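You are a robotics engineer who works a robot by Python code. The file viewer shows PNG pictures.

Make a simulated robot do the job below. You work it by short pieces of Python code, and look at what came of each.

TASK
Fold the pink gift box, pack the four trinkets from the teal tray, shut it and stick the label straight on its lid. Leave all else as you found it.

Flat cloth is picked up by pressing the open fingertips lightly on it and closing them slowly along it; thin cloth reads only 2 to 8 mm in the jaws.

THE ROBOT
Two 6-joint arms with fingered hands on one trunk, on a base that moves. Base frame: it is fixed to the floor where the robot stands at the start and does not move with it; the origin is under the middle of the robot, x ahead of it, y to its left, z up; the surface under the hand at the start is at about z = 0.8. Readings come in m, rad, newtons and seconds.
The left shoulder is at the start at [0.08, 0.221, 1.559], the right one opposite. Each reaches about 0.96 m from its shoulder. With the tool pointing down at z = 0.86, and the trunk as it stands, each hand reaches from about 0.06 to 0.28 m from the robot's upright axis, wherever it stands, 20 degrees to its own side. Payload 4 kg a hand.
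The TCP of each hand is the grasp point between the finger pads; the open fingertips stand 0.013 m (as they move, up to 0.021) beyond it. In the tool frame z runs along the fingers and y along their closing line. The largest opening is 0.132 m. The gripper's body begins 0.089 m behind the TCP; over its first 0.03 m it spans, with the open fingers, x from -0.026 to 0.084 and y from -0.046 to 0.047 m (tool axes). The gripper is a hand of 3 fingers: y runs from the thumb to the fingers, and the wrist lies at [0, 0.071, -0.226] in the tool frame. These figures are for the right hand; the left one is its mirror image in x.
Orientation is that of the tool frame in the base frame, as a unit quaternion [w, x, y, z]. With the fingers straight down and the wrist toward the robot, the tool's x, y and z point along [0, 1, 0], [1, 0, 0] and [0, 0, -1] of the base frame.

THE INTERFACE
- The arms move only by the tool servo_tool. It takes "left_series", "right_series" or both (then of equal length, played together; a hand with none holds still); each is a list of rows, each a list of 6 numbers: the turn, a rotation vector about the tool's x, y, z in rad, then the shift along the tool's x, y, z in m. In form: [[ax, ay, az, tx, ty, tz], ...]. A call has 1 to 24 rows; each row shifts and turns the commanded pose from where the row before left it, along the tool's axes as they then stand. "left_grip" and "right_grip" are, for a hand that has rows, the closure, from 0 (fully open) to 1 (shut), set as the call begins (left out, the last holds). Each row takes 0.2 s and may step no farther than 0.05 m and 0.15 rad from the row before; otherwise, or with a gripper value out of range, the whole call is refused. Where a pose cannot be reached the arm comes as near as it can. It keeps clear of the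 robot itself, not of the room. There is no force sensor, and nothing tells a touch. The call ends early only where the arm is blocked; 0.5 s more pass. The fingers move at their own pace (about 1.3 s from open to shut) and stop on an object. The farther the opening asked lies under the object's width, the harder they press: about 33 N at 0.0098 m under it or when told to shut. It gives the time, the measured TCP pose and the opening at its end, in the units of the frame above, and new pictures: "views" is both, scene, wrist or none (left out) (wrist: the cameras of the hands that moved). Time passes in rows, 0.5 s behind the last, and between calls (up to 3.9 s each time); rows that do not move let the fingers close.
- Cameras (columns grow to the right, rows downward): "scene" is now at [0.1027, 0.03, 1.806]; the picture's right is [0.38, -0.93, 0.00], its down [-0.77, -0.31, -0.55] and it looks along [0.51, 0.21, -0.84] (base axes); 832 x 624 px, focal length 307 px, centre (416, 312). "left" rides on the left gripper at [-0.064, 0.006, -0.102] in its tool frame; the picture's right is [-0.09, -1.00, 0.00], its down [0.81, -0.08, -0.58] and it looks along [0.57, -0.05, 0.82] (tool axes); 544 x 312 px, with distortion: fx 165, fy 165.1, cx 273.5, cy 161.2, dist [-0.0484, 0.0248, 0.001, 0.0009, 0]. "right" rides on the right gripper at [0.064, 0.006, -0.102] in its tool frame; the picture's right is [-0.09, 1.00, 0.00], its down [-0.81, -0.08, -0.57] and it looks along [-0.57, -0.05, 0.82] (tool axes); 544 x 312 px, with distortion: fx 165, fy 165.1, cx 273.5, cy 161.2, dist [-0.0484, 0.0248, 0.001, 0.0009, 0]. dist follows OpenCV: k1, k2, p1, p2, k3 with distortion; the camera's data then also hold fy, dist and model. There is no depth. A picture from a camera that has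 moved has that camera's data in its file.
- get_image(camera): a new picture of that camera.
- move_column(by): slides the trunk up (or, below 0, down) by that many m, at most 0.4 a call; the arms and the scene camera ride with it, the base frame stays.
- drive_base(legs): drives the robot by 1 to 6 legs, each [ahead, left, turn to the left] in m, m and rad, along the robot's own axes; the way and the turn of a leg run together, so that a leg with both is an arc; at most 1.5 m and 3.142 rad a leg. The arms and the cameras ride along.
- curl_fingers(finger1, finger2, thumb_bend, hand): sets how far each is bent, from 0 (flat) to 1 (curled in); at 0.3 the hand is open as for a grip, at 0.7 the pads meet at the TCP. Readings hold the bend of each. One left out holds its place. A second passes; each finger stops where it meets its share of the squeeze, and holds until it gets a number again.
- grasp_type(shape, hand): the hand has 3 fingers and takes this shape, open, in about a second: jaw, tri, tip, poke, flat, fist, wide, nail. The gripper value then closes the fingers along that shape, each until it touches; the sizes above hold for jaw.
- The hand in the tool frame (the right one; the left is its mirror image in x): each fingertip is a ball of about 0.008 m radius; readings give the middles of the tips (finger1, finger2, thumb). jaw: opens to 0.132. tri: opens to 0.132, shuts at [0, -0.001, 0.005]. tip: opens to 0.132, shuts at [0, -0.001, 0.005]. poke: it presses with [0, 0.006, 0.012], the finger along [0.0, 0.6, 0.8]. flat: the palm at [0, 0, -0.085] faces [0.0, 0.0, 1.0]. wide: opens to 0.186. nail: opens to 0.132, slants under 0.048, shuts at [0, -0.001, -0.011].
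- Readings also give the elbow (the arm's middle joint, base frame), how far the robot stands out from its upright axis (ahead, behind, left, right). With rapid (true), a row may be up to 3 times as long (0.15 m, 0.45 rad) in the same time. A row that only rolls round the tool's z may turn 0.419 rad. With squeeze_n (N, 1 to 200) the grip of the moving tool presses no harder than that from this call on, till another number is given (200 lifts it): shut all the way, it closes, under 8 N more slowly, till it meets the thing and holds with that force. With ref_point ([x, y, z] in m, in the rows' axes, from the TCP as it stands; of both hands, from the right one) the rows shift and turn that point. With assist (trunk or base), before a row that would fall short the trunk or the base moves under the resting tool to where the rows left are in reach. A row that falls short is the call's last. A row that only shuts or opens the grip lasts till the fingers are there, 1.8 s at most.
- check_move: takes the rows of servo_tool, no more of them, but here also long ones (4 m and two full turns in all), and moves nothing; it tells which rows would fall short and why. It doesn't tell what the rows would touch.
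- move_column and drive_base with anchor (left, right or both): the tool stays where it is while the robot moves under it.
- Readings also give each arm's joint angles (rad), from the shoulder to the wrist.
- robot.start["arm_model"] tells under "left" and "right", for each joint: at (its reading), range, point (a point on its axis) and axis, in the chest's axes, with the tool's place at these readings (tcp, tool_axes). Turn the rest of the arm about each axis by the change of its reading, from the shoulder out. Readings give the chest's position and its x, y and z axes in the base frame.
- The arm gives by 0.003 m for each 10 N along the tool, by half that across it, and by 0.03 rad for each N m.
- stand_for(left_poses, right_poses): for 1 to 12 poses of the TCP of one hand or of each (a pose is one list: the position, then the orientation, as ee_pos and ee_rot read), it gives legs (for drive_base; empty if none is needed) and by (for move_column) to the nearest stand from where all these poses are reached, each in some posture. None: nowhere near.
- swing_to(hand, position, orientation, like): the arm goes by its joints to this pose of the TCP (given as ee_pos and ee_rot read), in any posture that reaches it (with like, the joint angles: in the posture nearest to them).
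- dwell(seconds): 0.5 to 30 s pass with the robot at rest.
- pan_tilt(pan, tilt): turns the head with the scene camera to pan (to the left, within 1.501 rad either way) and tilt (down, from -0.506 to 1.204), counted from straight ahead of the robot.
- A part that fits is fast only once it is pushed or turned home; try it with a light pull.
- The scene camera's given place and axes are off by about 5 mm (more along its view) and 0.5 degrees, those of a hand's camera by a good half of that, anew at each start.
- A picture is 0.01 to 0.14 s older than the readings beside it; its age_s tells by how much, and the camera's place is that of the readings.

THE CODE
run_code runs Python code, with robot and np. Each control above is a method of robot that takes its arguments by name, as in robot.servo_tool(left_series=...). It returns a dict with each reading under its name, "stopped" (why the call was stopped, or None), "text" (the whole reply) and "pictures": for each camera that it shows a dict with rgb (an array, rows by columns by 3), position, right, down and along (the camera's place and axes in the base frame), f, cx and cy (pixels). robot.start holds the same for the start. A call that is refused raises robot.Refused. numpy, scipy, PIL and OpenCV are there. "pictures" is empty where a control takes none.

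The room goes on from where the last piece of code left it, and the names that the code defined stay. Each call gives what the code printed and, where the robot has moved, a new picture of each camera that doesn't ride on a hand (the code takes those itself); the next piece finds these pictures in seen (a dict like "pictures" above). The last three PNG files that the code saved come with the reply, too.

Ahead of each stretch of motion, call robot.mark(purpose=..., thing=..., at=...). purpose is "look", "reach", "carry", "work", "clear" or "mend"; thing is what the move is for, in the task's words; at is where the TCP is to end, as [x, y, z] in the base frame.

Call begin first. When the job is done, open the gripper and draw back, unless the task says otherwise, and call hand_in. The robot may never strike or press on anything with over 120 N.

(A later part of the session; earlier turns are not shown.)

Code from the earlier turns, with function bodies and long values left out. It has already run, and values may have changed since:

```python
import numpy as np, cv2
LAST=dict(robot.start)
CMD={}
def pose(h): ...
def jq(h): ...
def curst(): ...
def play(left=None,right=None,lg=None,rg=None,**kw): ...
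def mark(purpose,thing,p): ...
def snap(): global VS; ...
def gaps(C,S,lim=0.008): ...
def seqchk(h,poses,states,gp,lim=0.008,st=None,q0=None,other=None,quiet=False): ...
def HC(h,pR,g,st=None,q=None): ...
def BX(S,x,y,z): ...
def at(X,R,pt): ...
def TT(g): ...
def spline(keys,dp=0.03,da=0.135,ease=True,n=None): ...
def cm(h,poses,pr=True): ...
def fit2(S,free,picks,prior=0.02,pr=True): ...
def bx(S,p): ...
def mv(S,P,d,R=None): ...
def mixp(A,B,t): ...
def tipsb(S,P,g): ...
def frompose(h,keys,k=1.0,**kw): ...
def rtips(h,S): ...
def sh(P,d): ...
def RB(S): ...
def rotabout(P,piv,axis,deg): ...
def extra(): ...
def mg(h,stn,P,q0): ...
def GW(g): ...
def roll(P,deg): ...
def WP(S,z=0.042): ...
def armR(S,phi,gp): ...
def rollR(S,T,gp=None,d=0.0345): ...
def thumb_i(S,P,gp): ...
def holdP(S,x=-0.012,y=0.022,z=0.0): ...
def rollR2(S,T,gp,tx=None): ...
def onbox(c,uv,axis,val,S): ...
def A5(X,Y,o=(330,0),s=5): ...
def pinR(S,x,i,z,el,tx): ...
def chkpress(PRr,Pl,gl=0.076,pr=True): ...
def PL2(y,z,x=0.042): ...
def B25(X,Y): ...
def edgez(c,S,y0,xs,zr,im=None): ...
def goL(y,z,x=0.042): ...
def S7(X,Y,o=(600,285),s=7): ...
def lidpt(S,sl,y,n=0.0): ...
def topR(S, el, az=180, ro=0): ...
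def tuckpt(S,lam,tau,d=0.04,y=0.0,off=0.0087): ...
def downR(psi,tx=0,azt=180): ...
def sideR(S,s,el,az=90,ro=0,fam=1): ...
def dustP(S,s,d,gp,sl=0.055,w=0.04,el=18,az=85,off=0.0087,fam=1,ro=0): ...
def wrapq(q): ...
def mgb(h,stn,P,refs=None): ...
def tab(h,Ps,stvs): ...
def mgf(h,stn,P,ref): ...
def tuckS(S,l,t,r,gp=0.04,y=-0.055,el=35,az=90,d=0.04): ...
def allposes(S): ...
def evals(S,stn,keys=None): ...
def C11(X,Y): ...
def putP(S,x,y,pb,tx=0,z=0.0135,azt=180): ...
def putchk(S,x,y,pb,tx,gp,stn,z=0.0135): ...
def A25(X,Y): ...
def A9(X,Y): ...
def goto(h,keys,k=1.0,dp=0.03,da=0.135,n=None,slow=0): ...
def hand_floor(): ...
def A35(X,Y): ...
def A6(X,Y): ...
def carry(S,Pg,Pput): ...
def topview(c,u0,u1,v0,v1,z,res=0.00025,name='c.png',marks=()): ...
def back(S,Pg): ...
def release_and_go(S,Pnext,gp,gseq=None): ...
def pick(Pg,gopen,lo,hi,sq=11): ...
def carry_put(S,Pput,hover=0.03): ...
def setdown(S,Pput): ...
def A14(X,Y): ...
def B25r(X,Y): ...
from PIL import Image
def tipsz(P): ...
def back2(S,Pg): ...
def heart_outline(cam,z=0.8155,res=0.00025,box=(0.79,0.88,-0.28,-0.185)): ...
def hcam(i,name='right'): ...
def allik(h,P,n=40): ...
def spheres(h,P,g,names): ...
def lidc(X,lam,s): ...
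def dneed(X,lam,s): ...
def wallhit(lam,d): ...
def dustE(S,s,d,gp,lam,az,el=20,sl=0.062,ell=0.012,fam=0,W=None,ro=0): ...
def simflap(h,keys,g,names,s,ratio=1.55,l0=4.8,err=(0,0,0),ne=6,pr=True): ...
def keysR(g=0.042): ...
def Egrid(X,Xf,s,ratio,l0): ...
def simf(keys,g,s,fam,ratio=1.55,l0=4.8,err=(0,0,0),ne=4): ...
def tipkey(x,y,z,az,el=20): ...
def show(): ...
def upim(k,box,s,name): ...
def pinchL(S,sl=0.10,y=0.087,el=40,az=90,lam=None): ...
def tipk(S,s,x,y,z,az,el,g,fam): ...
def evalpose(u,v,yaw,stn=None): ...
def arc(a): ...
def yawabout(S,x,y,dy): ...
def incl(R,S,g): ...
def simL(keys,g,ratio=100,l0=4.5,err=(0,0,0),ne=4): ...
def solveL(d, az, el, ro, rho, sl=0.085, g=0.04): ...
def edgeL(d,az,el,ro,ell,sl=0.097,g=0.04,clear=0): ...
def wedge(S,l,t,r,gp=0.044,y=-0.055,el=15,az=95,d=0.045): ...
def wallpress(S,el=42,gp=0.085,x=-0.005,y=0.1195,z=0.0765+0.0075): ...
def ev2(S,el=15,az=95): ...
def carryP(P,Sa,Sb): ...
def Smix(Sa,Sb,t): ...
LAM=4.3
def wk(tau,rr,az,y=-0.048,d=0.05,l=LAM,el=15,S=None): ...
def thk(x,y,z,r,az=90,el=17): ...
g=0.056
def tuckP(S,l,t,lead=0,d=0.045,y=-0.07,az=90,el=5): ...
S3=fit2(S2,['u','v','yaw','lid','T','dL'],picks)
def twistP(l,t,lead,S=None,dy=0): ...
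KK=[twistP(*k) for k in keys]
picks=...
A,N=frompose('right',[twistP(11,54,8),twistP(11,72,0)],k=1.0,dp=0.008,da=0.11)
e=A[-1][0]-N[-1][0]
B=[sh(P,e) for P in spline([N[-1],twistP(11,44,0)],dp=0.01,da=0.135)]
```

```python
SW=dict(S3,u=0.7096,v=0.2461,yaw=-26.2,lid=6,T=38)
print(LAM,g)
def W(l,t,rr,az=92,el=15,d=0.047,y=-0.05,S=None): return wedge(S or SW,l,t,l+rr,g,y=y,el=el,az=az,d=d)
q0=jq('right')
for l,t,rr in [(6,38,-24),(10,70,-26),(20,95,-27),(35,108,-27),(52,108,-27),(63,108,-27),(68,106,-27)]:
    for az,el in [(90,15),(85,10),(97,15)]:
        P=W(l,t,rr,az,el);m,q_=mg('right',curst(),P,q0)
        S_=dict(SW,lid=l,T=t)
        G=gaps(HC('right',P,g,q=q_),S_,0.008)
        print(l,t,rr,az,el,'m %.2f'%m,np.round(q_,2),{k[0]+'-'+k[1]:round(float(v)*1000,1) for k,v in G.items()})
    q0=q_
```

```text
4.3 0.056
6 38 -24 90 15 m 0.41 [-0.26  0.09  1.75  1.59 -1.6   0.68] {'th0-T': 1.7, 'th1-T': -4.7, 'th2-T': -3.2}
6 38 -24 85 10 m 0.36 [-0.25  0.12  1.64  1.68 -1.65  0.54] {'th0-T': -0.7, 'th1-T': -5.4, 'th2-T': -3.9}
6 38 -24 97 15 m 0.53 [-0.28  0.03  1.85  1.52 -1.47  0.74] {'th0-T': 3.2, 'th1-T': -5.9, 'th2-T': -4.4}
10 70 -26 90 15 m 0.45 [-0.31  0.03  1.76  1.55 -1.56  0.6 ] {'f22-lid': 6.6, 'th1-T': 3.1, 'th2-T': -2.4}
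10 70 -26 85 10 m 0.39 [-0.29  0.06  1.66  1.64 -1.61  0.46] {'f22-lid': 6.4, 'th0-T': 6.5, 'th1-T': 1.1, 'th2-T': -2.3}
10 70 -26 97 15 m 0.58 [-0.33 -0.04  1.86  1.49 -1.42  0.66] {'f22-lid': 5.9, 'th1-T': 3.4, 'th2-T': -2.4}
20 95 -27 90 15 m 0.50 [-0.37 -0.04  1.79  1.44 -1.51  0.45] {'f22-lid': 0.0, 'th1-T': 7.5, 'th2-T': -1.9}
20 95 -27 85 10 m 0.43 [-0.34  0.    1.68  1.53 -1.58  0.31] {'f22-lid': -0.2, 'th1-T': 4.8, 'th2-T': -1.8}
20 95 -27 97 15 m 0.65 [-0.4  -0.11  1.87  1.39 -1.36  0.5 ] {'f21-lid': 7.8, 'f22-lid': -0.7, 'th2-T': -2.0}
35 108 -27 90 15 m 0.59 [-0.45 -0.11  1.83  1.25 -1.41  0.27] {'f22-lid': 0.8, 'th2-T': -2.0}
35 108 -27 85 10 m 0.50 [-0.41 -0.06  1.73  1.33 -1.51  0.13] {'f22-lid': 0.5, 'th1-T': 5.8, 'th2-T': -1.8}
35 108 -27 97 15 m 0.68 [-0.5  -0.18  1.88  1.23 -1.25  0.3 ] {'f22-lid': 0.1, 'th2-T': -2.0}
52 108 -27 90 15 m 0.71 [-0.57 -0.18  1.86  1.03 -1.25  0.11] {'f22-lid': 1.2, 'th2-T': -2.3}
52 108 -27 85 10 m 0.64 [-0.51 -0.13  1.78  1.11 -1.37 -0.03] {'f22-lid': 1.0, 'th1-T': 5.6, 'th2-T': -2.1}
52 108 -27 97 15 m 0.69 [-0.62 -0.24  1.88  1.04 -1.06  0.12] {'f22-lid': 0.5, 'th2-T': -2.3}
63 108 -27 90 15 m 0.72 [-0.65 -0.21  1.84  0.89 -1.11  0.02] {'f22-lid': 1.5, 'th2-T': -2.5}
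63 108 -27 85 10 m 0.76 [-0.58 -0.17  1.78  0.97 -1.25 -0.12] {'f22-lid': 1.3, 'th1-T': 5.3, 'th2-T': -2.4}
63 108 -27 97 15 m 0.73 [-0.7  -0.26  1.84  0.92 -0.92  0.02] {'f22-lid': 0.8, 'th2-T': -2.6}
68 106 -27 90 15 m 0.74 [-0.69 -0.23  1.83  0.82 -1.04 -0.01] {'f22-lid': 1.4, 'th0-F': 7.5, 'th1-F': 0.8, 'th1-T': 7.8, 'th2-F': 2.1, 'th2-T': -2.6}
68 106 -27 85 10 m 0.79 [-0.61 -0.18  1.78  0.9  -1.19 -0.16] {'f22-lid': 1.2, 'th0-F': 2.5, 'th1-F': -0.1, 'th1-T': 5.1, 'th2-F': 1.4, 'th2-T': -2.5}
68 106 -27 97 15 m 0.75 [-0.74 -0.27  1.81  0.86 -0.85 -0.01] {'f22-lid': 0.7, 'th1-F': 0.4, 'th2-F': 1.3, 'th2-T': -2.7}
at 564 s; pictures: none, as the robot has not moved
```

```python
def thS(S,x,y,z,r,az=90,el=17,gp=0.056):
    X=BX(S,x,y,z);return rotabout(at(X,sideR(S,-1,el,az,0,0),TT(gp)),X,RB(S)[:,1],-r)
HOV=W(6,27,-37,93,20,d=0.05)
print(tipsb(SW,HOV,g))
K=[thS(SW,-0.030,-0.072,0.248,43,90,7),thS(SW,-0.024,-0.066,0.284,15,91,12),thS(SW,0.010,-0.057,0.299,-14,92,17),HOV]
A,N=frompose('right',K,k=0.6,dp=0.025,da=0.14)
for l,t in [(11,42),(6,38),(4,33)]:
    seqchk('right',N,dict(SW,lid=l,T=t),g,lim=0.008)
cm('right',A)
```

```text
[array([ 0.1097, -0.0488,  0.2444]), array([ 0.0977, -0.057 ,  0.2253]), array([ 0.0414, -0.05  ,  0.2727])]
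right 12 rows; ikerr 0.0000 margin [1.4  0.97 0.39 1.2  0.44 2.08] max step 0.14 other (9,) q end [-0.24  0.11  1.73  1.66 -1.57  0.92]
right 12 rows; ikerr 0.0000 margin [1.4  0.97 0.39 1.2  0.44 2.08] max step 0.14 other (9,) q end [-0.24  0.11  1.73  1.66 -1.57  0.92]
    ('f22', 'T') rows 0-0 min 6.4 mm at 0
    ('th2', 'T') rows 10-11 min 5.9 mm at 11
right 12 rows; ikerr 0.0000 margin [1.4  0.97 0.39 1.2  0.44 2.08] max step 0.14 other (9,) q end [-0.24  0.11  1.73  1.66 -1.57  0.92]
    ('f21', 'T') rows 0-0 min 3.8 mm at 0
    ('f22', 'T') rows 0-2 min -5.5 mm at 0
    ('th1', 'T') rows 10-11 min -3.5 mm at 11
    ('th2', 'T') rows 10-11 min -5.1 mm at 10
   CM: every row is in reach
at 564 s; pictures: scene
```

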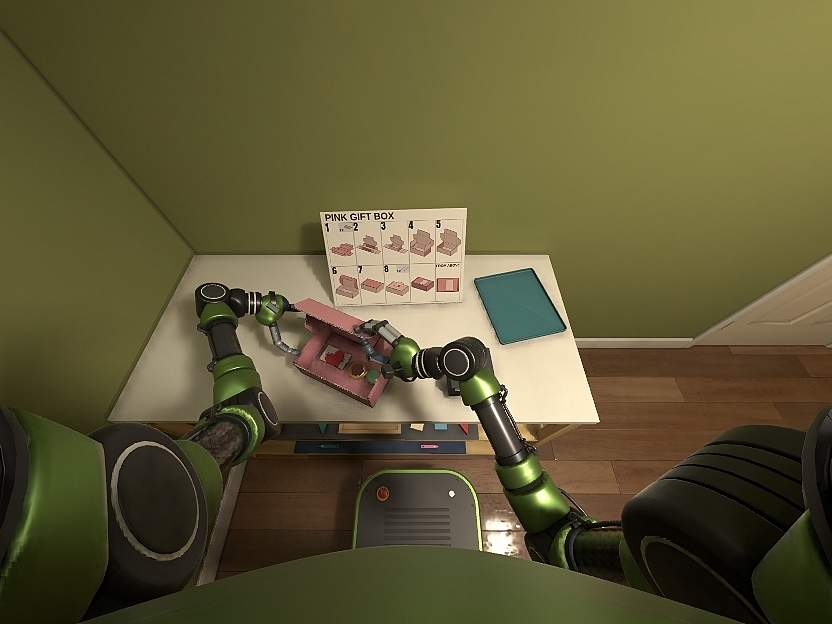

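```python
HOV=mv(SW,W(6,27,-37,93,20,d=0.05),[-0.001,0,0.009])
K=[thS(SW,-0.030,-0.072,0.250,43,90,7),thS(SW,-0.023,-0.066,0.287,15,91,12),thS(SW,0.012,-0.057,0.304,-14,92,17),HOV]
A,N=frompose('right',K,k=0.6,dp=0.026,da=0.142)
if cm('right',A):
    mark('reach','tuck flap of the gift box lid',N[-1][0])
    play(right=A,rg=GW(0.056))
print(LAST['right_fingertips'],rtips('right',SW),rtips('left',SW))
extra()
snap()
Image.fromarray(np.vstack([VS['left']['rgb'],VS['right']['rgb']])).resize((1088,1248)).save('b.png')
upim('scene',(260,270,440,420),6,'a.png')
```

```text
CM: every row is in reach
left p [0.7627 0.3576 0.8863] err mm [ 0.  -1.4  8.4] deg [0.5 1.5 0. ] gap 0.0871 q [ 0.54  0.4   1.16  1.06 -1.76  2.46]
right p [0.75   0.1646 1.0653] err mm [-0.8 -1.8  1.1] deg [ 0.2 -0.2  0. ] gap 0.0555 q [-0.24  0.1   1.77  1.66 -1.57  0.94]
[[0.0128, 0.0361, 0.0052], [-0.0119, 0.0359, 0.0058], [-0.0001, -0.0369, 0.0041]] [array([ 0.1088, -0.0478,  0.2539]), array([ 0.0963, -0.0556,  0.2341]), array([ 0.04  , -0.0496,  0.2813])] [array([-0.052 ,  0.1329,  0.0695]), array([-0.0543,  0.1166,  0.0877]), array([0.0505, 0.1145, 0.0841])]
['t: 567.5'] None
at 568 s; pictures: scene, b.png, a.png
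```

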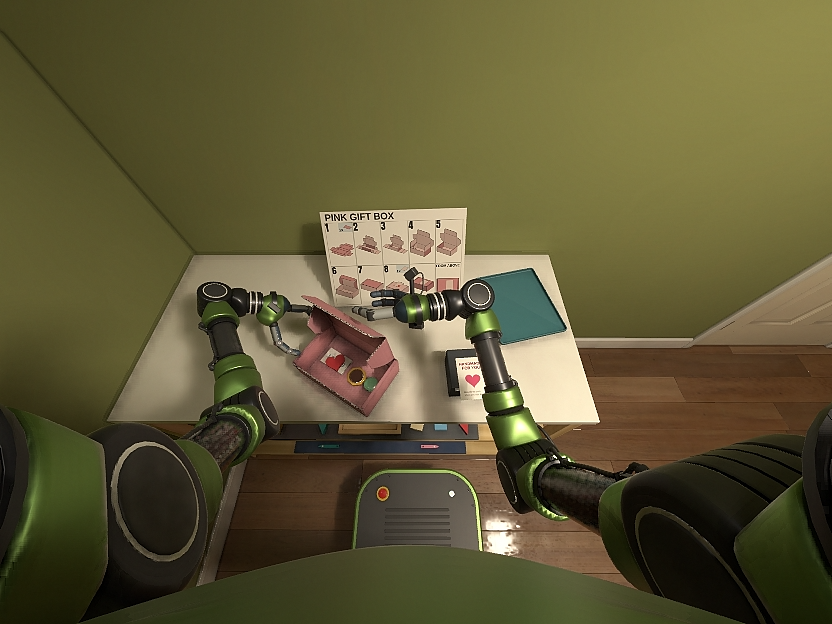

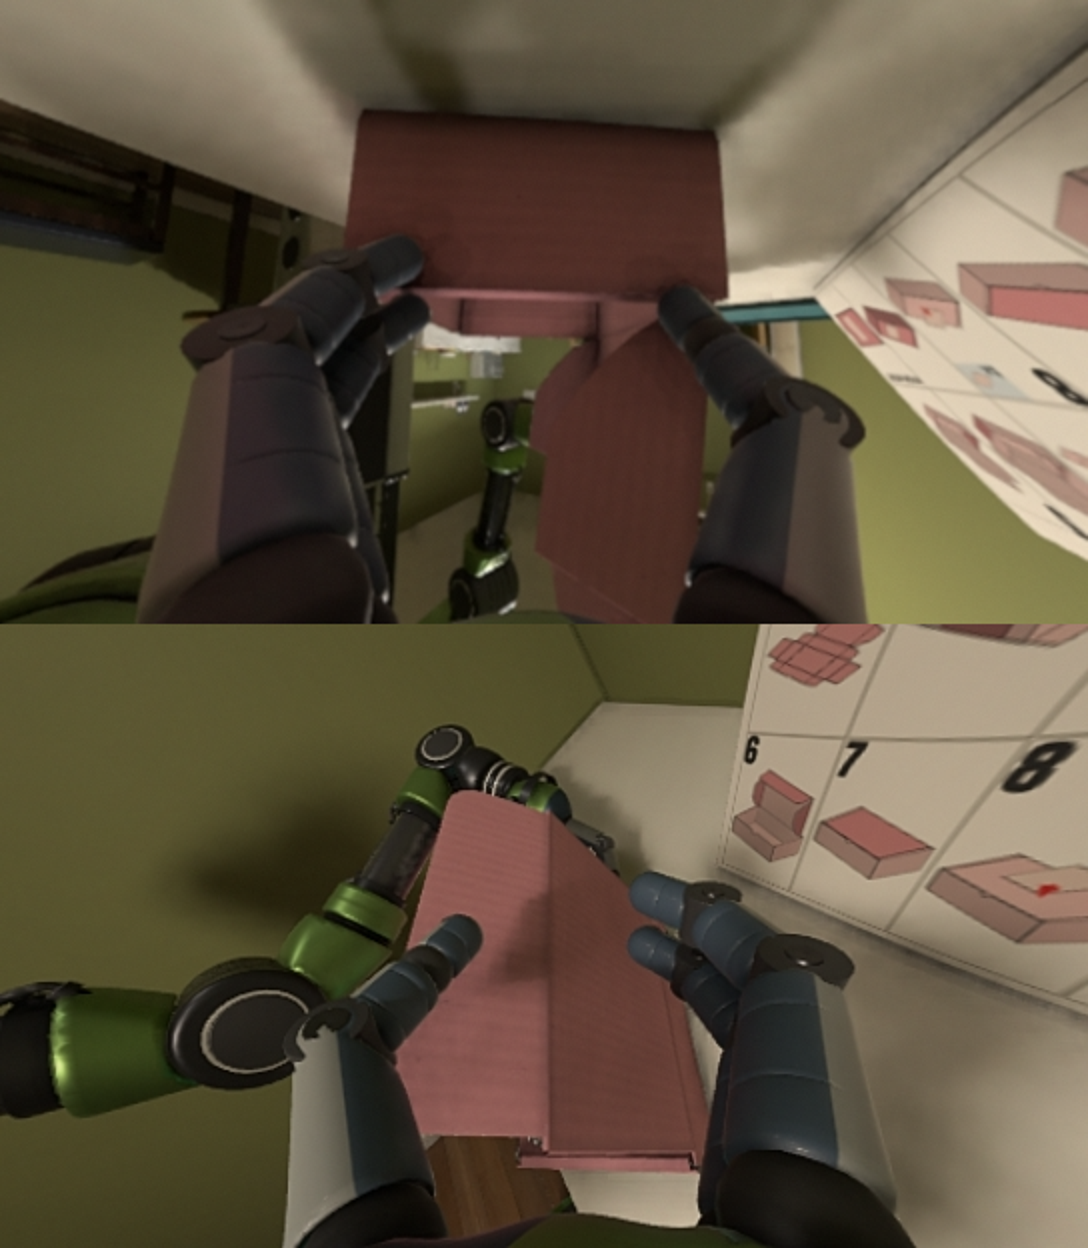

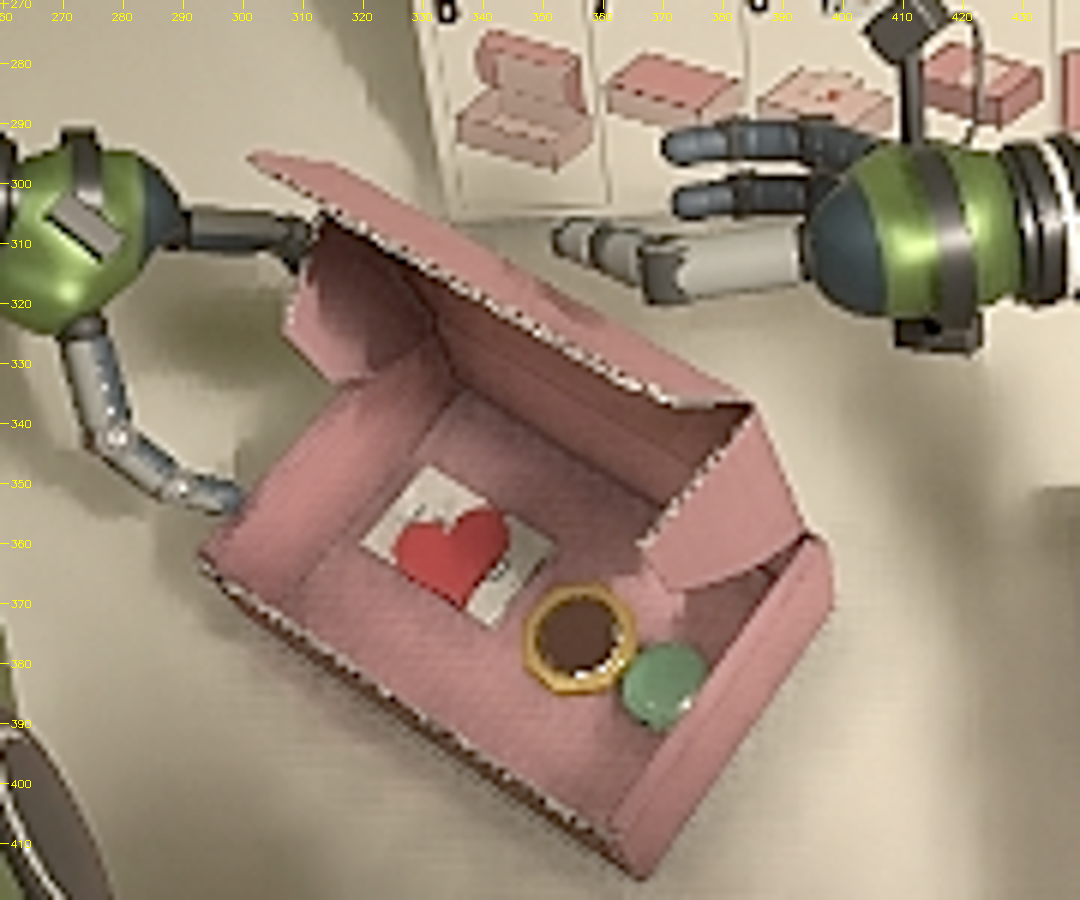

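```python
upim('left',(150,30,400,190),5,'a.png')
upim('right',(180,60,380,290),5,'b.png')
```

```text
at 568 s; pictures: a.png, b.png
```

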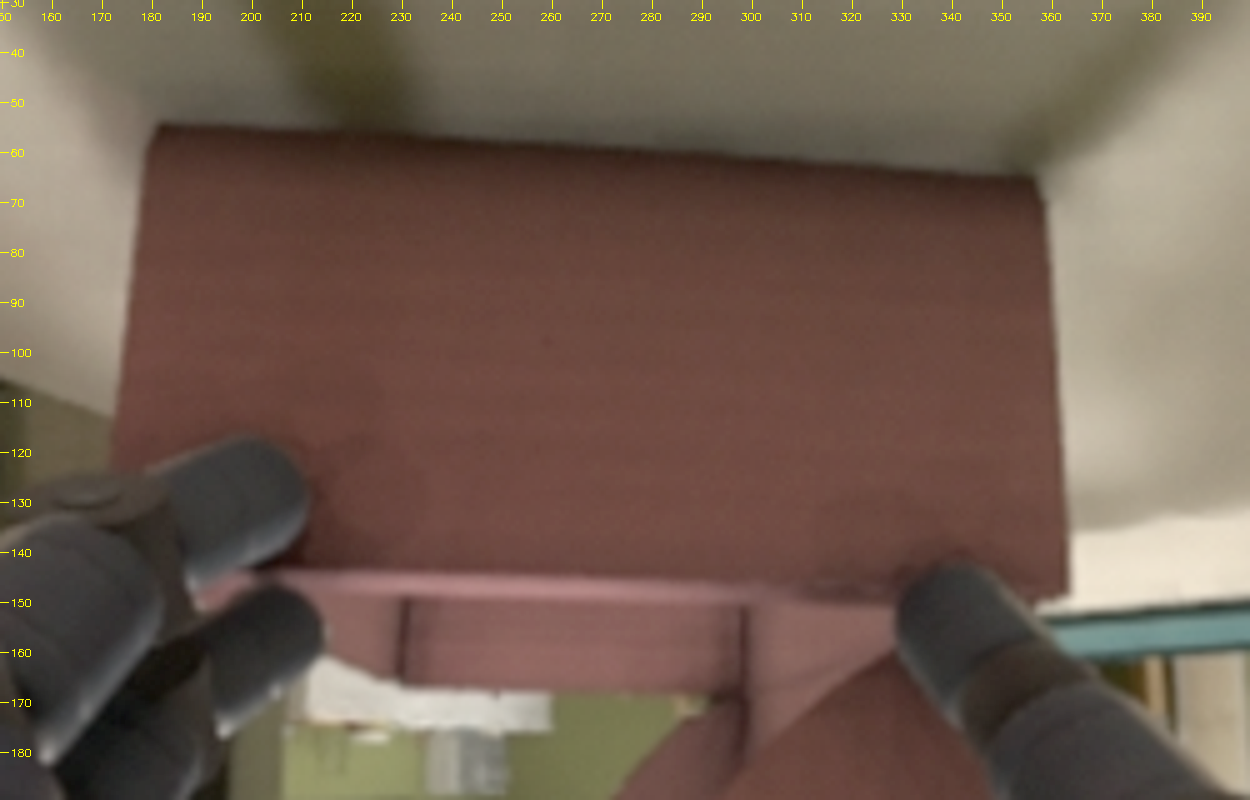

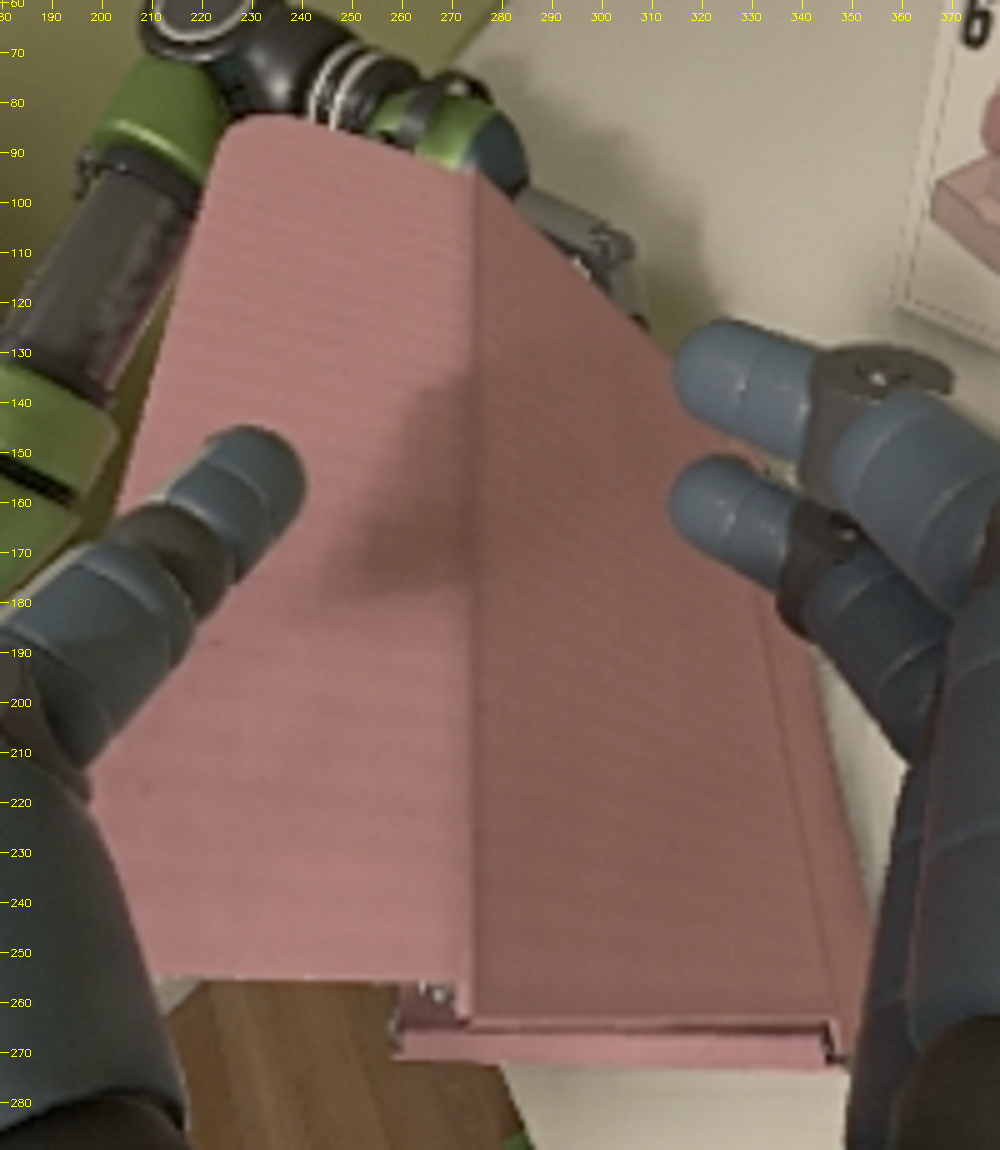

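```python
picks=[('left','base',(-0.0772,0.12,-0.001),180.5,54.3),('left','base',(0.0772,0.12,-0.001),357.3,64.8),('left','base',(0.0772,0.12,0.076),363.7,148.5),
('left','base',('e',(-0.07,0.12,0.0765),(0.07,0.12,0.0765)),222,143.5),('left','base',('e',(-0.07,0.1105,0.0765),(0.07,0.1105,0.0765)),226,148.3),
('right','lid',(0.3027,-0.1073),273,264),('right','lid',(0.1522,-0.1073),346,264),('right','lid',(0.3027,0.1073),274.5,93),
('right','T',('e',(0.3724,0.08),(0.3724,-0.08)),211,130),('right','T',('e',(0.3027,-0.1027),(0.3524,-0.1027)),230,255),
('scene','F',(-0.1527,0.1151),293,362.5),('scene','F',(-0.1527,-0.1151),361.3,410.3),('scene','dR',(0.2967,-0.1073),384.3,337.3),('scene','dR',(0.2717,-0.1736),366.3,360),('scene','dL',(0.2717,0.1736),307,324),('scene','T',(0.3724,0.09),301,295.5)]
SX=fit2(SW,['u','v','yaw','lid','T','dL','dR'],picks)
SXb=fit2(SX,['u','v','yaw','lid','T','dL','dR','z','pitch','roll'],picks)
print(rtips('left',SX),rtips('right',SX))
print({k[0]+'-'+k[1]:round(float(v)*1000,1) for k,v in gaps(HC('left',pose('left'),0.086),SX,0.01).items()})
print([np.round(BX(SX,x,y,0)[:2],3) for x in(-0.079,0.079) for y in(-0.12,0.12)])
```

```text
{'u': 0.6932, 'v': 0.2462, 'yaw': -32.4695, 'lid': 7.139, 'T': 24.6928, 'dL': 102.1739, 'dR': 105.8053} res [-0.3 -3.4  0.5 -1.7 -1.1 -1.6  0.4  2.7  0.7  0.7  2.2 -0.2 -0.4 -0.3 -0.1  2.2 -0.3  0.9 -0.7 -1.1  1.4  0.9 -0.7  0.6 -0.3  1.   1.2  0.5]
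{'u': 0.6923, 'v': 0.2455, 'yaw': -32.7613, 'lid': 7.2251, 'T': 27.2403, 'dL': 102.6685, 'dR': 104.0008, 'z': 0.8038, 'pitch': 0.4946, 'roll': -0.5297} res [ 0.1 -0.8 -0.2 -0.1 -0.7 -0.8 -1.4  0.9 -0.5 -0.3  1.5  0.4  0.4 -1.6 -0.8  0.5 -0.3  0.4 -1.1 -1.5  1.2  0.  -0.5  0.4 -0.1  0.2  0.6  0.5]
[array([-0.0524,  0.1352,  0.0695]), array([-0.0528,  0.1188,  0.0877]), array([0.0516, 0.1281, 0.0841])] [array([ 0.1273, -0.0269,  0.2539]), array([ 0.1157, -0.036 ,  0.2341]), array([ 0.059 , -0.0362,  0.2813])]
{'f12-eFL': 8.8, 'f12-SL': 5.2, 'f12-tL': 9.0, 'f22-eFL': 6.2, 'f22-SL': 4.6, 'f22-tL': 1.6, 'f22-IL': 6.3, 'th2-eBL': 8.5, 'th2-SL': 3.4, 'th2-tL': 3.4}
[array([0.562, 0.187]), array([0.691, 0.39 ]), array([0.695, 0.103]), array([0.824, 0.305])]
at 568 s; pictures: none, as the robot has not moved
```

```python
SX.update(u=0.6928,v=0.2459,yaw=-32.6,lid=7.2,T=26.5)
PWc=wallpress(SX,x=-0.003,y=0.115,z=0.086)
print(tipsb(SX,PWc,0.085), mg('left',curst(),PWc,jq('left')))
pL=pose('left');CL=CMD['left']
up=(CL[0]+np.array([0,0,0.016]),CL[1])
hov=mv(SX,PWc,[0,0,0.006])
PL=[(CL[0]+np.array([0,0,0.007]),CL[1]),up,mixp(up,hov,0.6),hov]
for P in PL: print(tipsb(SX,P,0.085))
seqchk('left',PL[1:],SX,0.085,lim=0.005)
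cm('left',PL)
```

```text
[array([-0.0544,  0.115 ,  0.0875]), array([-0.0516,  0.1309,  0.0698]), array([0.0484, 0.115 , 0.0875])] (0.18998157008828964, array([ 0.5205,  0.4231,  1.1181,  1.0677, -1.8171,  2.3913]))
[array([-0.0526,  0.1203,  0.0848]), array([-0.0514,  0.1365,  0.0671]), array([0.0496, 0.1307, 0.0848])]
[array([-0.0526,  0.1203,  0.0938]), array([-0.0514,  0.1365,  0.0761]), array([0.0496, 0.1307, 0.0938])]
[array([-0.0537,  0.1171,  0.0936]), array([-0.0516,  0.1332,  0.0759]), array([0.0489, 0.1213, 0.0936])]
[array([-0.0544,  0.115 ,  0.0935]), array([-0.0516,  0.1309,  0.0758]), array([0.0484, 0.115 , 0.0935])]
left 3 rows; ikerr 0.0001 margin [1.32 1.56 1.1  1.78 0.18 0.55] max step 0.03 other (9,) q end [ 0.52  0.42  1.14  1.07 -1.83  2.41]
    ('f12', 'SL') rows 1-2 min 1.3 mm at 2
    ('f12', 'tL') rows 2-2 min 4.2 mm at 2
    ('th2', 'dL') rows 2-2 min 1.8 mm at 2
   CM: every row is in reach
at 568 s; pictures: scene
```

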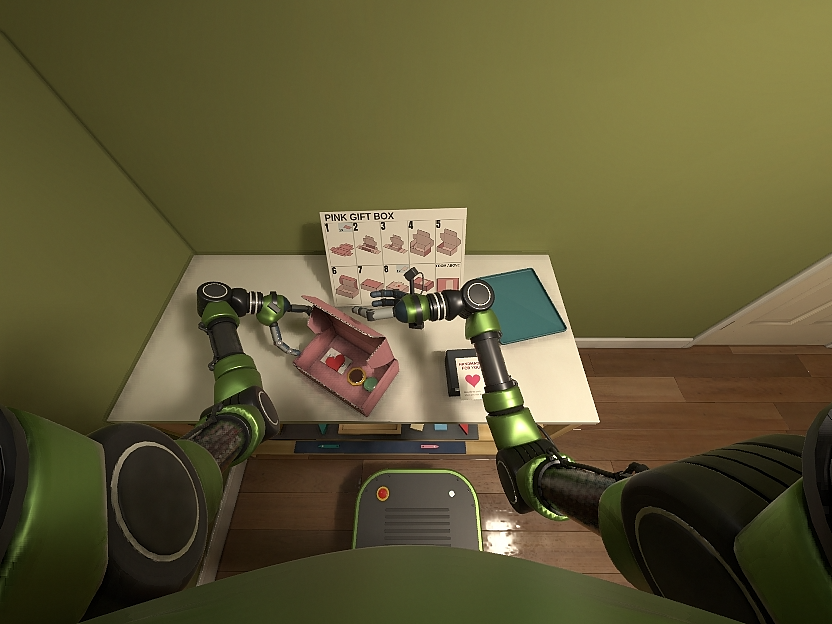

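```python
PWc=wallpress(SX,x=-0.008,y=0.1162,z=0.086)
hov=mv(SX,PWc,[0,0,0.005])
PL=[(CL[0]+np.array([0,0,0.008]),CL[1]),up,mixp(up,hov,0.65),hov,mv(SX,PWc,[0,0,-0.002]),mv(SX,PWc,[0,0,-0.0062])]
mark('mend','left side wall of the gift box (hold it down)',PL[-1][0])
play(left=PL)
print(rtips('left',SX))
extra()
snap()
upim('left',(150,30,400,190),5,'b.png')
upim('scene',(260,270,440,420),6,'a.png')
```

```text
left p [0.7532 0.3533 0.8866] err mm [ 0.3 -0.9  5.3] deg [-0.2  0.3 -0.3] gap 0.0844 q [ 0.53  0.41  1.14  1.07 -1.84  2.4 ]
right p [0.75   0.1657 1.0647] err mm [-0.8 -0.8  0.5] deg [ 0.2 -0.2  0. ] gap 0.0555 q [-0.24  0.1   1.77  1.66 -1.56  0.94]
[array([-0.0571,  0.1322,  0.0686]), array([-0.0597,  0.116 ,  0.0867]), array([0.0442, 0.1157, 0.0868])]
['t: 569.3'] None
at 569 s; pictures: scene, b.png, a.png
```

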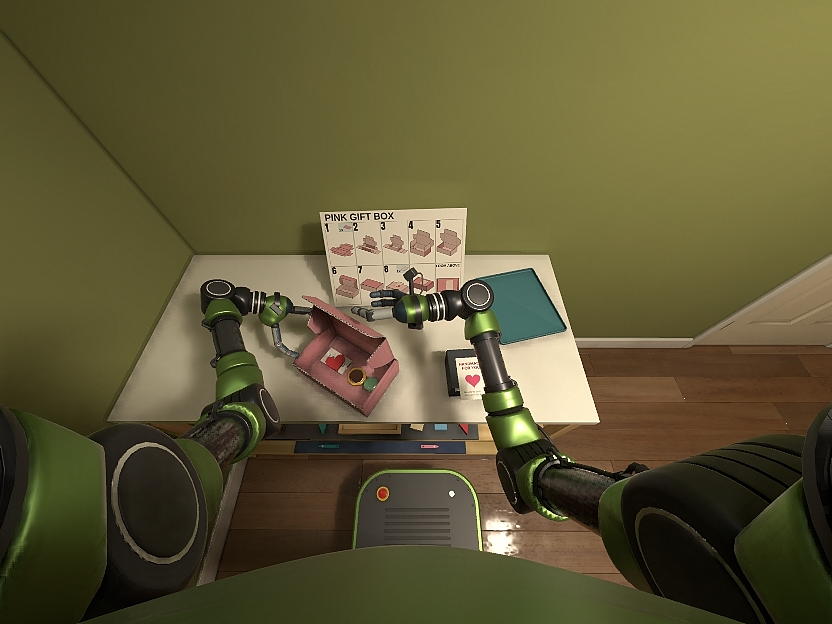

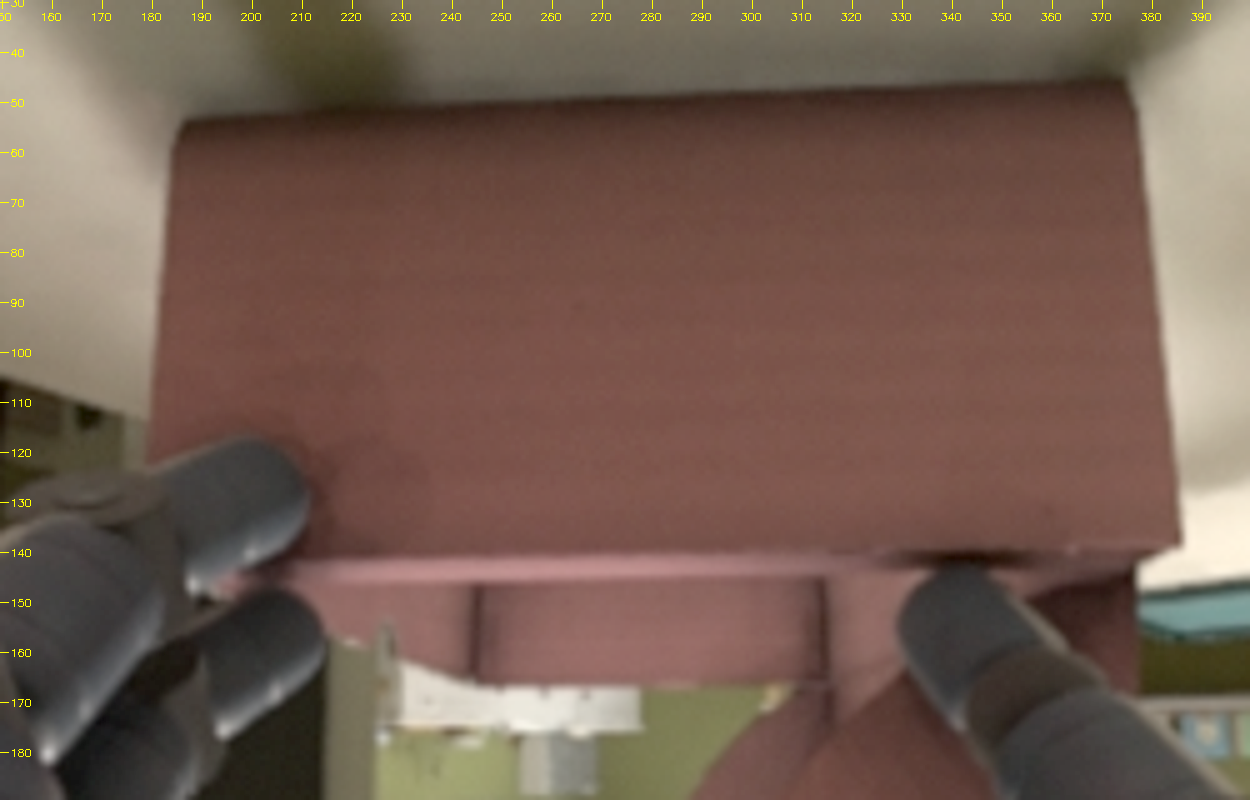

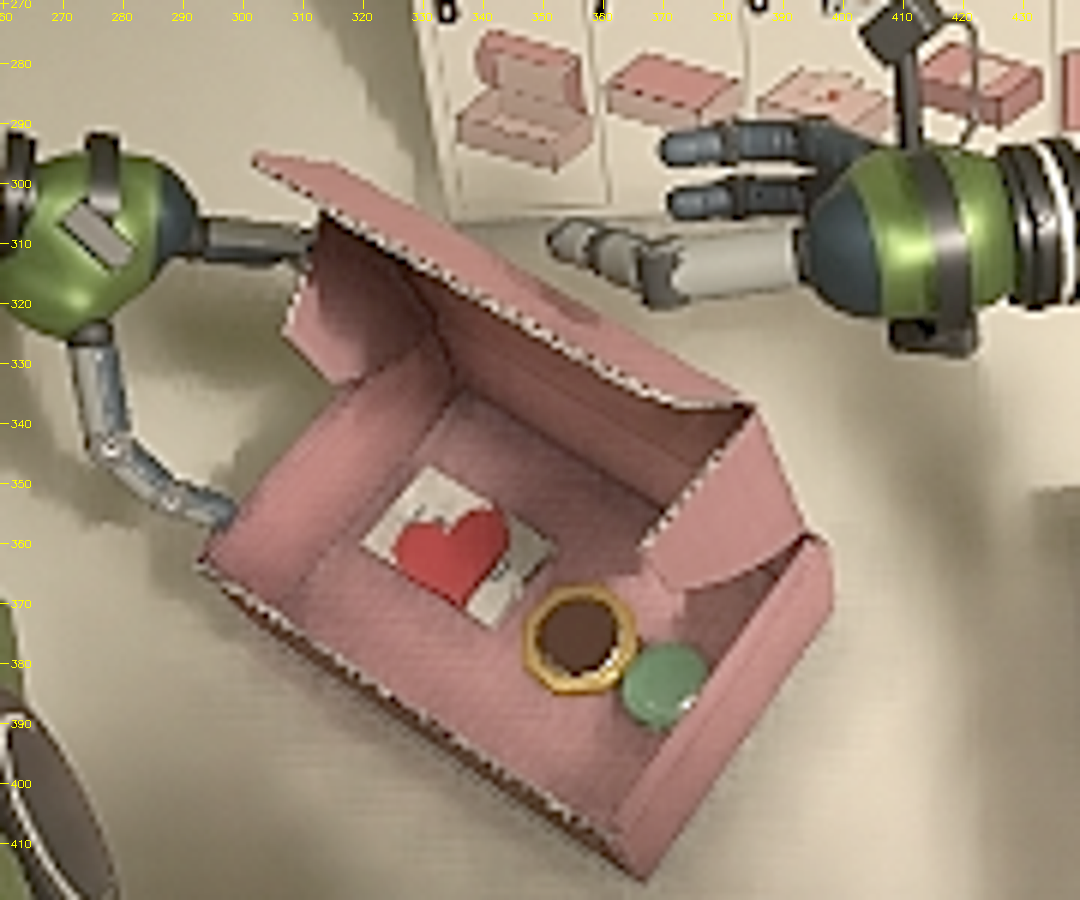

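```python
def WX(l,t,r,d,az=96,el=18,y=-0.05,S=None): return wedge(S or SX,l,t,r,g,y=y,el=el,az=az,d=d)
def nailc(P,l,t):
    n=-(RB(SX)@np.array([np.cos(np.radians(l+t)),0,np.sin(np.radians(l+t))]));c_=P[1].T@n
    return np.round(c_,2),round(float(np.degrees(np.arccos(c_@np.array([0,-0.707,0.707])))))
q0=jq('right')
for l,t,r,d in [(7,27,-44,0.055),(14,36,-40,0.054),(20,50,-30,0.052),(23,66,-20,0.050),(26,85,-8,0.048),(30,100,2,0.047),(35,108,8,0.046)]:
    for az,el in [(96,18),(100,12),(92,22)]:
        P=WX(l,t,r,d,az,el);m,q_=mg('right',curst(),P,q0)
        G=gaps(HC('right',P,g,q=q_),dict(SX,lid=l,T=t),0.008)
        print(l,t,r,az,el,'m %.2f'%m,np.round(q_,2),{k[0]+'-'+k[1]:round(float(v)*1000,1) for k,v in G.items()},nailc(P,l,t))
    q0=q_
```

```text
7 27 -44 96 18 m 0.69 [-0.3  -0.08  1.88  1.74 -1.29  1.01] {'f22-lid': 6.3, 'th1-T': -1.3, 'th2-T': -3.9} (array([-0.94, -0.21,  0.28]), 70)
7 27 -44 100 12 m 0.63 [-0.35 -0.15  1.94  1.73 -1.14  0.93] {'f22-lid': 5.7, 'th1-T': -3.5, 'th2-T': -3.8} (array([-0.96, -0.2 ,  0.17]), 75)
7 27 -44 92 22 m 0.60 [-0.28 -0.02  1.81  1.76 -1.41  1.03] {'f22-lid': 6.8, 'th1-T': 0.4, 'th2-T': -4.0} (array([-0.91, -0.21,  0.36]), 66)
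14 36 -40 96 18 m 0.65 [-0.37 -0.13  1.92  1.69 -1.24  0.94] {'f21-lid': 5.1, 'f22-lid': -4.3, 'th1-T': 1.9, 'th2-T': -3.6} (array([-0.95, -0.  ,  0.31]), 77)
14 36 -40 100 12 m 0.60 [-0.42 -0.2   1.96  1.7  -1.08  0.85] {'f21-lid': 1.6, 'f21-dR': 8.0, 'f22-lid': -4.9, 'f22-T': 7.8, 'th1-T': -0.3, 'th2-T': -3.5} (array([-0.98, -0.  ,  0.21]), 82)
14 36 -40 92 22 m 0.64 [-0.34 -0.07  1.86  1.71 -1.37  0.97] {'f21-lid': 7.8, 'f22-lid': -3.8, 'th1-T': 3.4, 'th2-T': -3.7} (array([-0.93, -0.  ,  0.37]), 75)
20 50 -30 96 18 m 0.61 [-0.44 -0.17  1.95  1.57 -1.21  0.83] {'f21-lid': 0.5, 'f22-lid': -8.0, 'th1-T': 4.6, 'th2-T': -3.1} (array([-0.93,  0.17,  0.32]), 84)
20 50 -30 100 12 m 0.59 [-0.49 -0.24  1.98  1.6  -1.05  0.72] {'f20-lid': 7.0, 'f21-lid': -3.0, 'f21-dR': 3.3, 'f22-lid': -8.0, 'th1-T': 2.7, 'th2-T': -3.0} (array([-0.96,  0.17,  0.23]), 87)
20 50 -30 92 22 m 0.66 [-0.4  -0.11  1.91  1.58 -1.34  0.87] {'f21-lid': 3.2, 'f22-lid': -8.0, 'th1-T': 5.8, 'th2-T': -3.2} (array([-0.91,  0.17,  0.37]), 82)
23 66 -20 96 18 m 0.59 [-0.48 -0.19  1.97  1.45 -1.2   0.73] {'f12-lid': 6.6, 'f21-lid': 0.3, 'f22-lid': -8.0, 'th1-T': 6.8, 'th2-T': -2.6} (array([-0.89,  0.32,  0.32]), 90)
23 66 -20 100 12 m 0.59 [-0.54 -0.25  1.98  1.5  -1.03  0.6 ] {'f12-lid': 6.4, 'f20-lid': 6.6, 'f20-dR': 7.6, 'f21-lid': -3.2, 'f21-dR': 2.9, 'f22-lid': -8.0, 'th1-T': 5.2, 'th2-T': -2.6} (array([-0.91,  0.32,  0.25]), 93)
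23 66 -20 92 22 m 0.62 [-0.45 -0.13  1.94  1.45 -1.33  0.78] {'f12-lid': 6.4, 'f21-lid': 3.1, 'f22-lid': -8.0, 'th1-T': 7.8, 'th2-T': -2.7} (array([-0.87,  0.33,  0.36]), 88)
26 85 -8 96 18 m 0.58 [-0.53 -0.21  1.99  1.31 -1.17  0.61] {'f12-lid': 7.6, 'f21-lid': 4.1, 'f22-lid': -5.6, 'th2-T': -2.2} (array([-0.82,  0.48,  0.32]), 97)
26 85 -8 100 12 m 0.59 [-0.57 -0.27  1.97  1.38 -1.01  0.47] {'f12-lid': 7.4, 'f21-lid': 0.6, 'f21-dR': 6.4, 'f22-lid': -6.3, 'th1-T': 7.6, 'th2-T': -2.1} (array([-0.84,  0.48,  0.26]), 99)
26 85 -8 92 22 m 0.59 [-0.49 -0.16  1.97  1.29 -1.31  0.68] {'f12-lid': 7.5, 'f21-lid': 6.8, 'f22-lid': -5.1, 'th2-T': -2.2} (array([-0.8 ,  0.48,  0.34]), 96)
30 100 2 96 18 m 0.58 [-0.57 -0.23  1.99  1.18 -1.13  0.52] {'f22-lid': -1.2, 'th2-T': -2.0} (array([-0.73,  0.61,  0.3 ]), 103)
30 100 2 100 12 m 0.60 [-0.61 -0.28  1.96  1.27 -0.97  0.37] {'f21-lid': 5.0, 'f22-lid': -1.9, 'th2-T': -2.0} (array([-0.75,  0.61,  0.27]), 104)
30 100 2 92 22 m 0.58 [-0.54 -0.18  1.99  1.15 -1.27  0.6 ] {'f22-lid': -0.6, 'th2-T': -2.0} (array([-0.72,  0.62,  0.32]), 102)
35 108 8 96 18 m 0.58 [-0.61 -0.25  1.98  1.11 -1.09  0.47] {'f22-lid': 1.2, 'th2-T': -2.1} (array([-0.65,  0.7 ,  0.29]), 107)
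35 108 8 100 12 m 0.62 [-0.64 -0.29  1.94  1.21 -0.93  0.3 ] {'f21-lid': 7.3, 'f22-lid': 0.5, 'th2-T': -2.0} (array([-0.67,  0.7 ,  0.27]), 108)
35 108 8 92 22 m 0.58 [-0.58 -0.2   1.99  1.06 -1.23  0.55] {'f22-lid': 1.7, 'th2-T': -2.1} (array([-0.65,  0.71,  0.29]), 107)
at 569 s; pictures: none, as the robot has not moved
```

```python
def rclear(l,t,d,cl=0.002,az=94,el=20):
    r=l-55.
    while True:
        P=WX(l,t,r,d,az,el)
        Cc=HC('right',P,g,q=jq('right'))
        G=gaps(Cc,dict(SX,lid=l,T=t),0.02)
        m=min([v for k,v in G.items() if k[0].startswith('f') and k[1] in('lid','T')]+[1])
        if m>=cl: return r
        r+=1
ST=[(7,27,0.055),(14,36,0.054),(20,50,0.052),(23,66,0.050),(26,85,0.048),(30,100,0.047),(35,108,0.046)]
KEYW=[]
for l,t,d in ST:
    r=rclear(l,t,d,0.004 if t<90 else 0.001);P=WX(l,t,r,d,94,20);KEYW.append((l,t,r,d))
    G=gaps(HC('right',P,g),dict(SX,lid=l,T=t),0.008)
    print(l,t,r,d,{k[0]+'-'+k[1]:round(float(v)*1000,1) for k,v in G.items()},nailc(P,l,t),tipsb(SX,P,g)[2])
```

```text
7 27 -46.0 0.055 {'f22-lid': 4.3, 'th1-T': -0.0, 'th2-T': -4.0} (array([-0.93, -0.17,  0.33]), 69) [ 0.0351 -0.05    0.2762]
14 36 -32.0 0.054 {'f22-lid': 4.7, 'th1-T': 1.0, 'th2-T': -3.5} (array([-0.93, -0.14,  0.33]), 71) [ 0.0049 -0.05    0.2638]
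20 50 -17.0 0.052 {'f22-lid': 4.3, 'th1-T': 2.7, 'th2-T': -2.9} (array([-0.94, -0.05,  0.34]), 74) [-0.0202 -0.05    0.2437]
23 66 -5.0 0.05 {'f22-lid': 4.2, 'th1-T': 4.7, 'th2-T': -2.4} (array([-0.94,  0.07,  0.35]), 79) [-0.0314 -0.05    0.2244]
26 85 5.0 0.048 {'f22-lid': 4.5, 'th1-T': 7.4, 'th2-T': -2.0} (array([-0.9 ,  0.27,  0.35]), 87) [-0.0366 -0.05    0.2025]
30 100 5.0 0.047 {'f22-lid': 1.3, 'th2-T': -2.0} (array([-0.76,  0.57,  0.32]), 100) [-0.0395 -0.05    0.1831]
35 108 8.0 0.046 {'f22-lid': 1.5, 'th2-T': -2.1} (array([-0.65,  0.71,  0.29]), 107) [-0.0436 -0.05    0.1682]
at 569 s; pictures: none, as the robot has not moved
```

```python
KEYW=[(7,26,-36,0.056),(14,37,-29,0.0545),(20,51,-17,0.053),(23,66,-5,0.0516),(26,85,4,0.050),(30,100,6,0.0475),(35,108,8,0.046)]
KK=[WX(l,t,r,d,94,20) for l,t,r,d in KEYW]
pre=mv(SX,KK[0],[0.006,0.002,0.007])
A,N=frompose('right',[pre]+KK[:4],k=1.0,dp=0.014,da=0.11)
print(len(A))
if cm('right',A):
    mark('work','tuck flap of the gift box lid',N[-1][0])
    play(right=A)
print(LAST['right_fingertips'],rtips('right',SX),rtips('left',SX))
extra()
snap()
Image.fromarray(np.vstack([VS['left']['rgb'],VS['right']['rgb']])).resize((1088,1248)).save('b.png')
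upim('scene',(260,270,440,420),6,'a.png')
```

```text
10
   CM: every row is in reach
left p [0.7533 0.3531 0.8867] err mm [ 0.5 -1.1  5.4] deg [-0.2  0.5 -0.7] gap 0.0827 q [ 0.52  0.41  1.13  1.07 -1.84  2.4 ]
right p [0.6664 0.194  1.0241] err mm [ 0.2 -3.3  0.5] deg [0.2 0.1 0. ] gap 0.0563 q [-0.5  -0.19  2.06  1.24 -1.27  0.7 ]
[[0.0128, 0.0361, 0.0052], [-0.0119, 0.0359, 0.0058], [0.0004, -0.0379, 0.0058]] [array([ 0.0432, -0.0512,  0.2295]), array([ 0.0403, -0.059 ,  0.2063]), array([-0.0317, -0.0497,  0.2244])] [array([-0.0529,  0.1308,  0.0692]), array([-0.0596,  0.1162,  0.087 ]), array([0.0429, 0.1157, 0.0863])]
['t: 572.0'] None
at 572 s; pictures: scene, b.png, a.png
```

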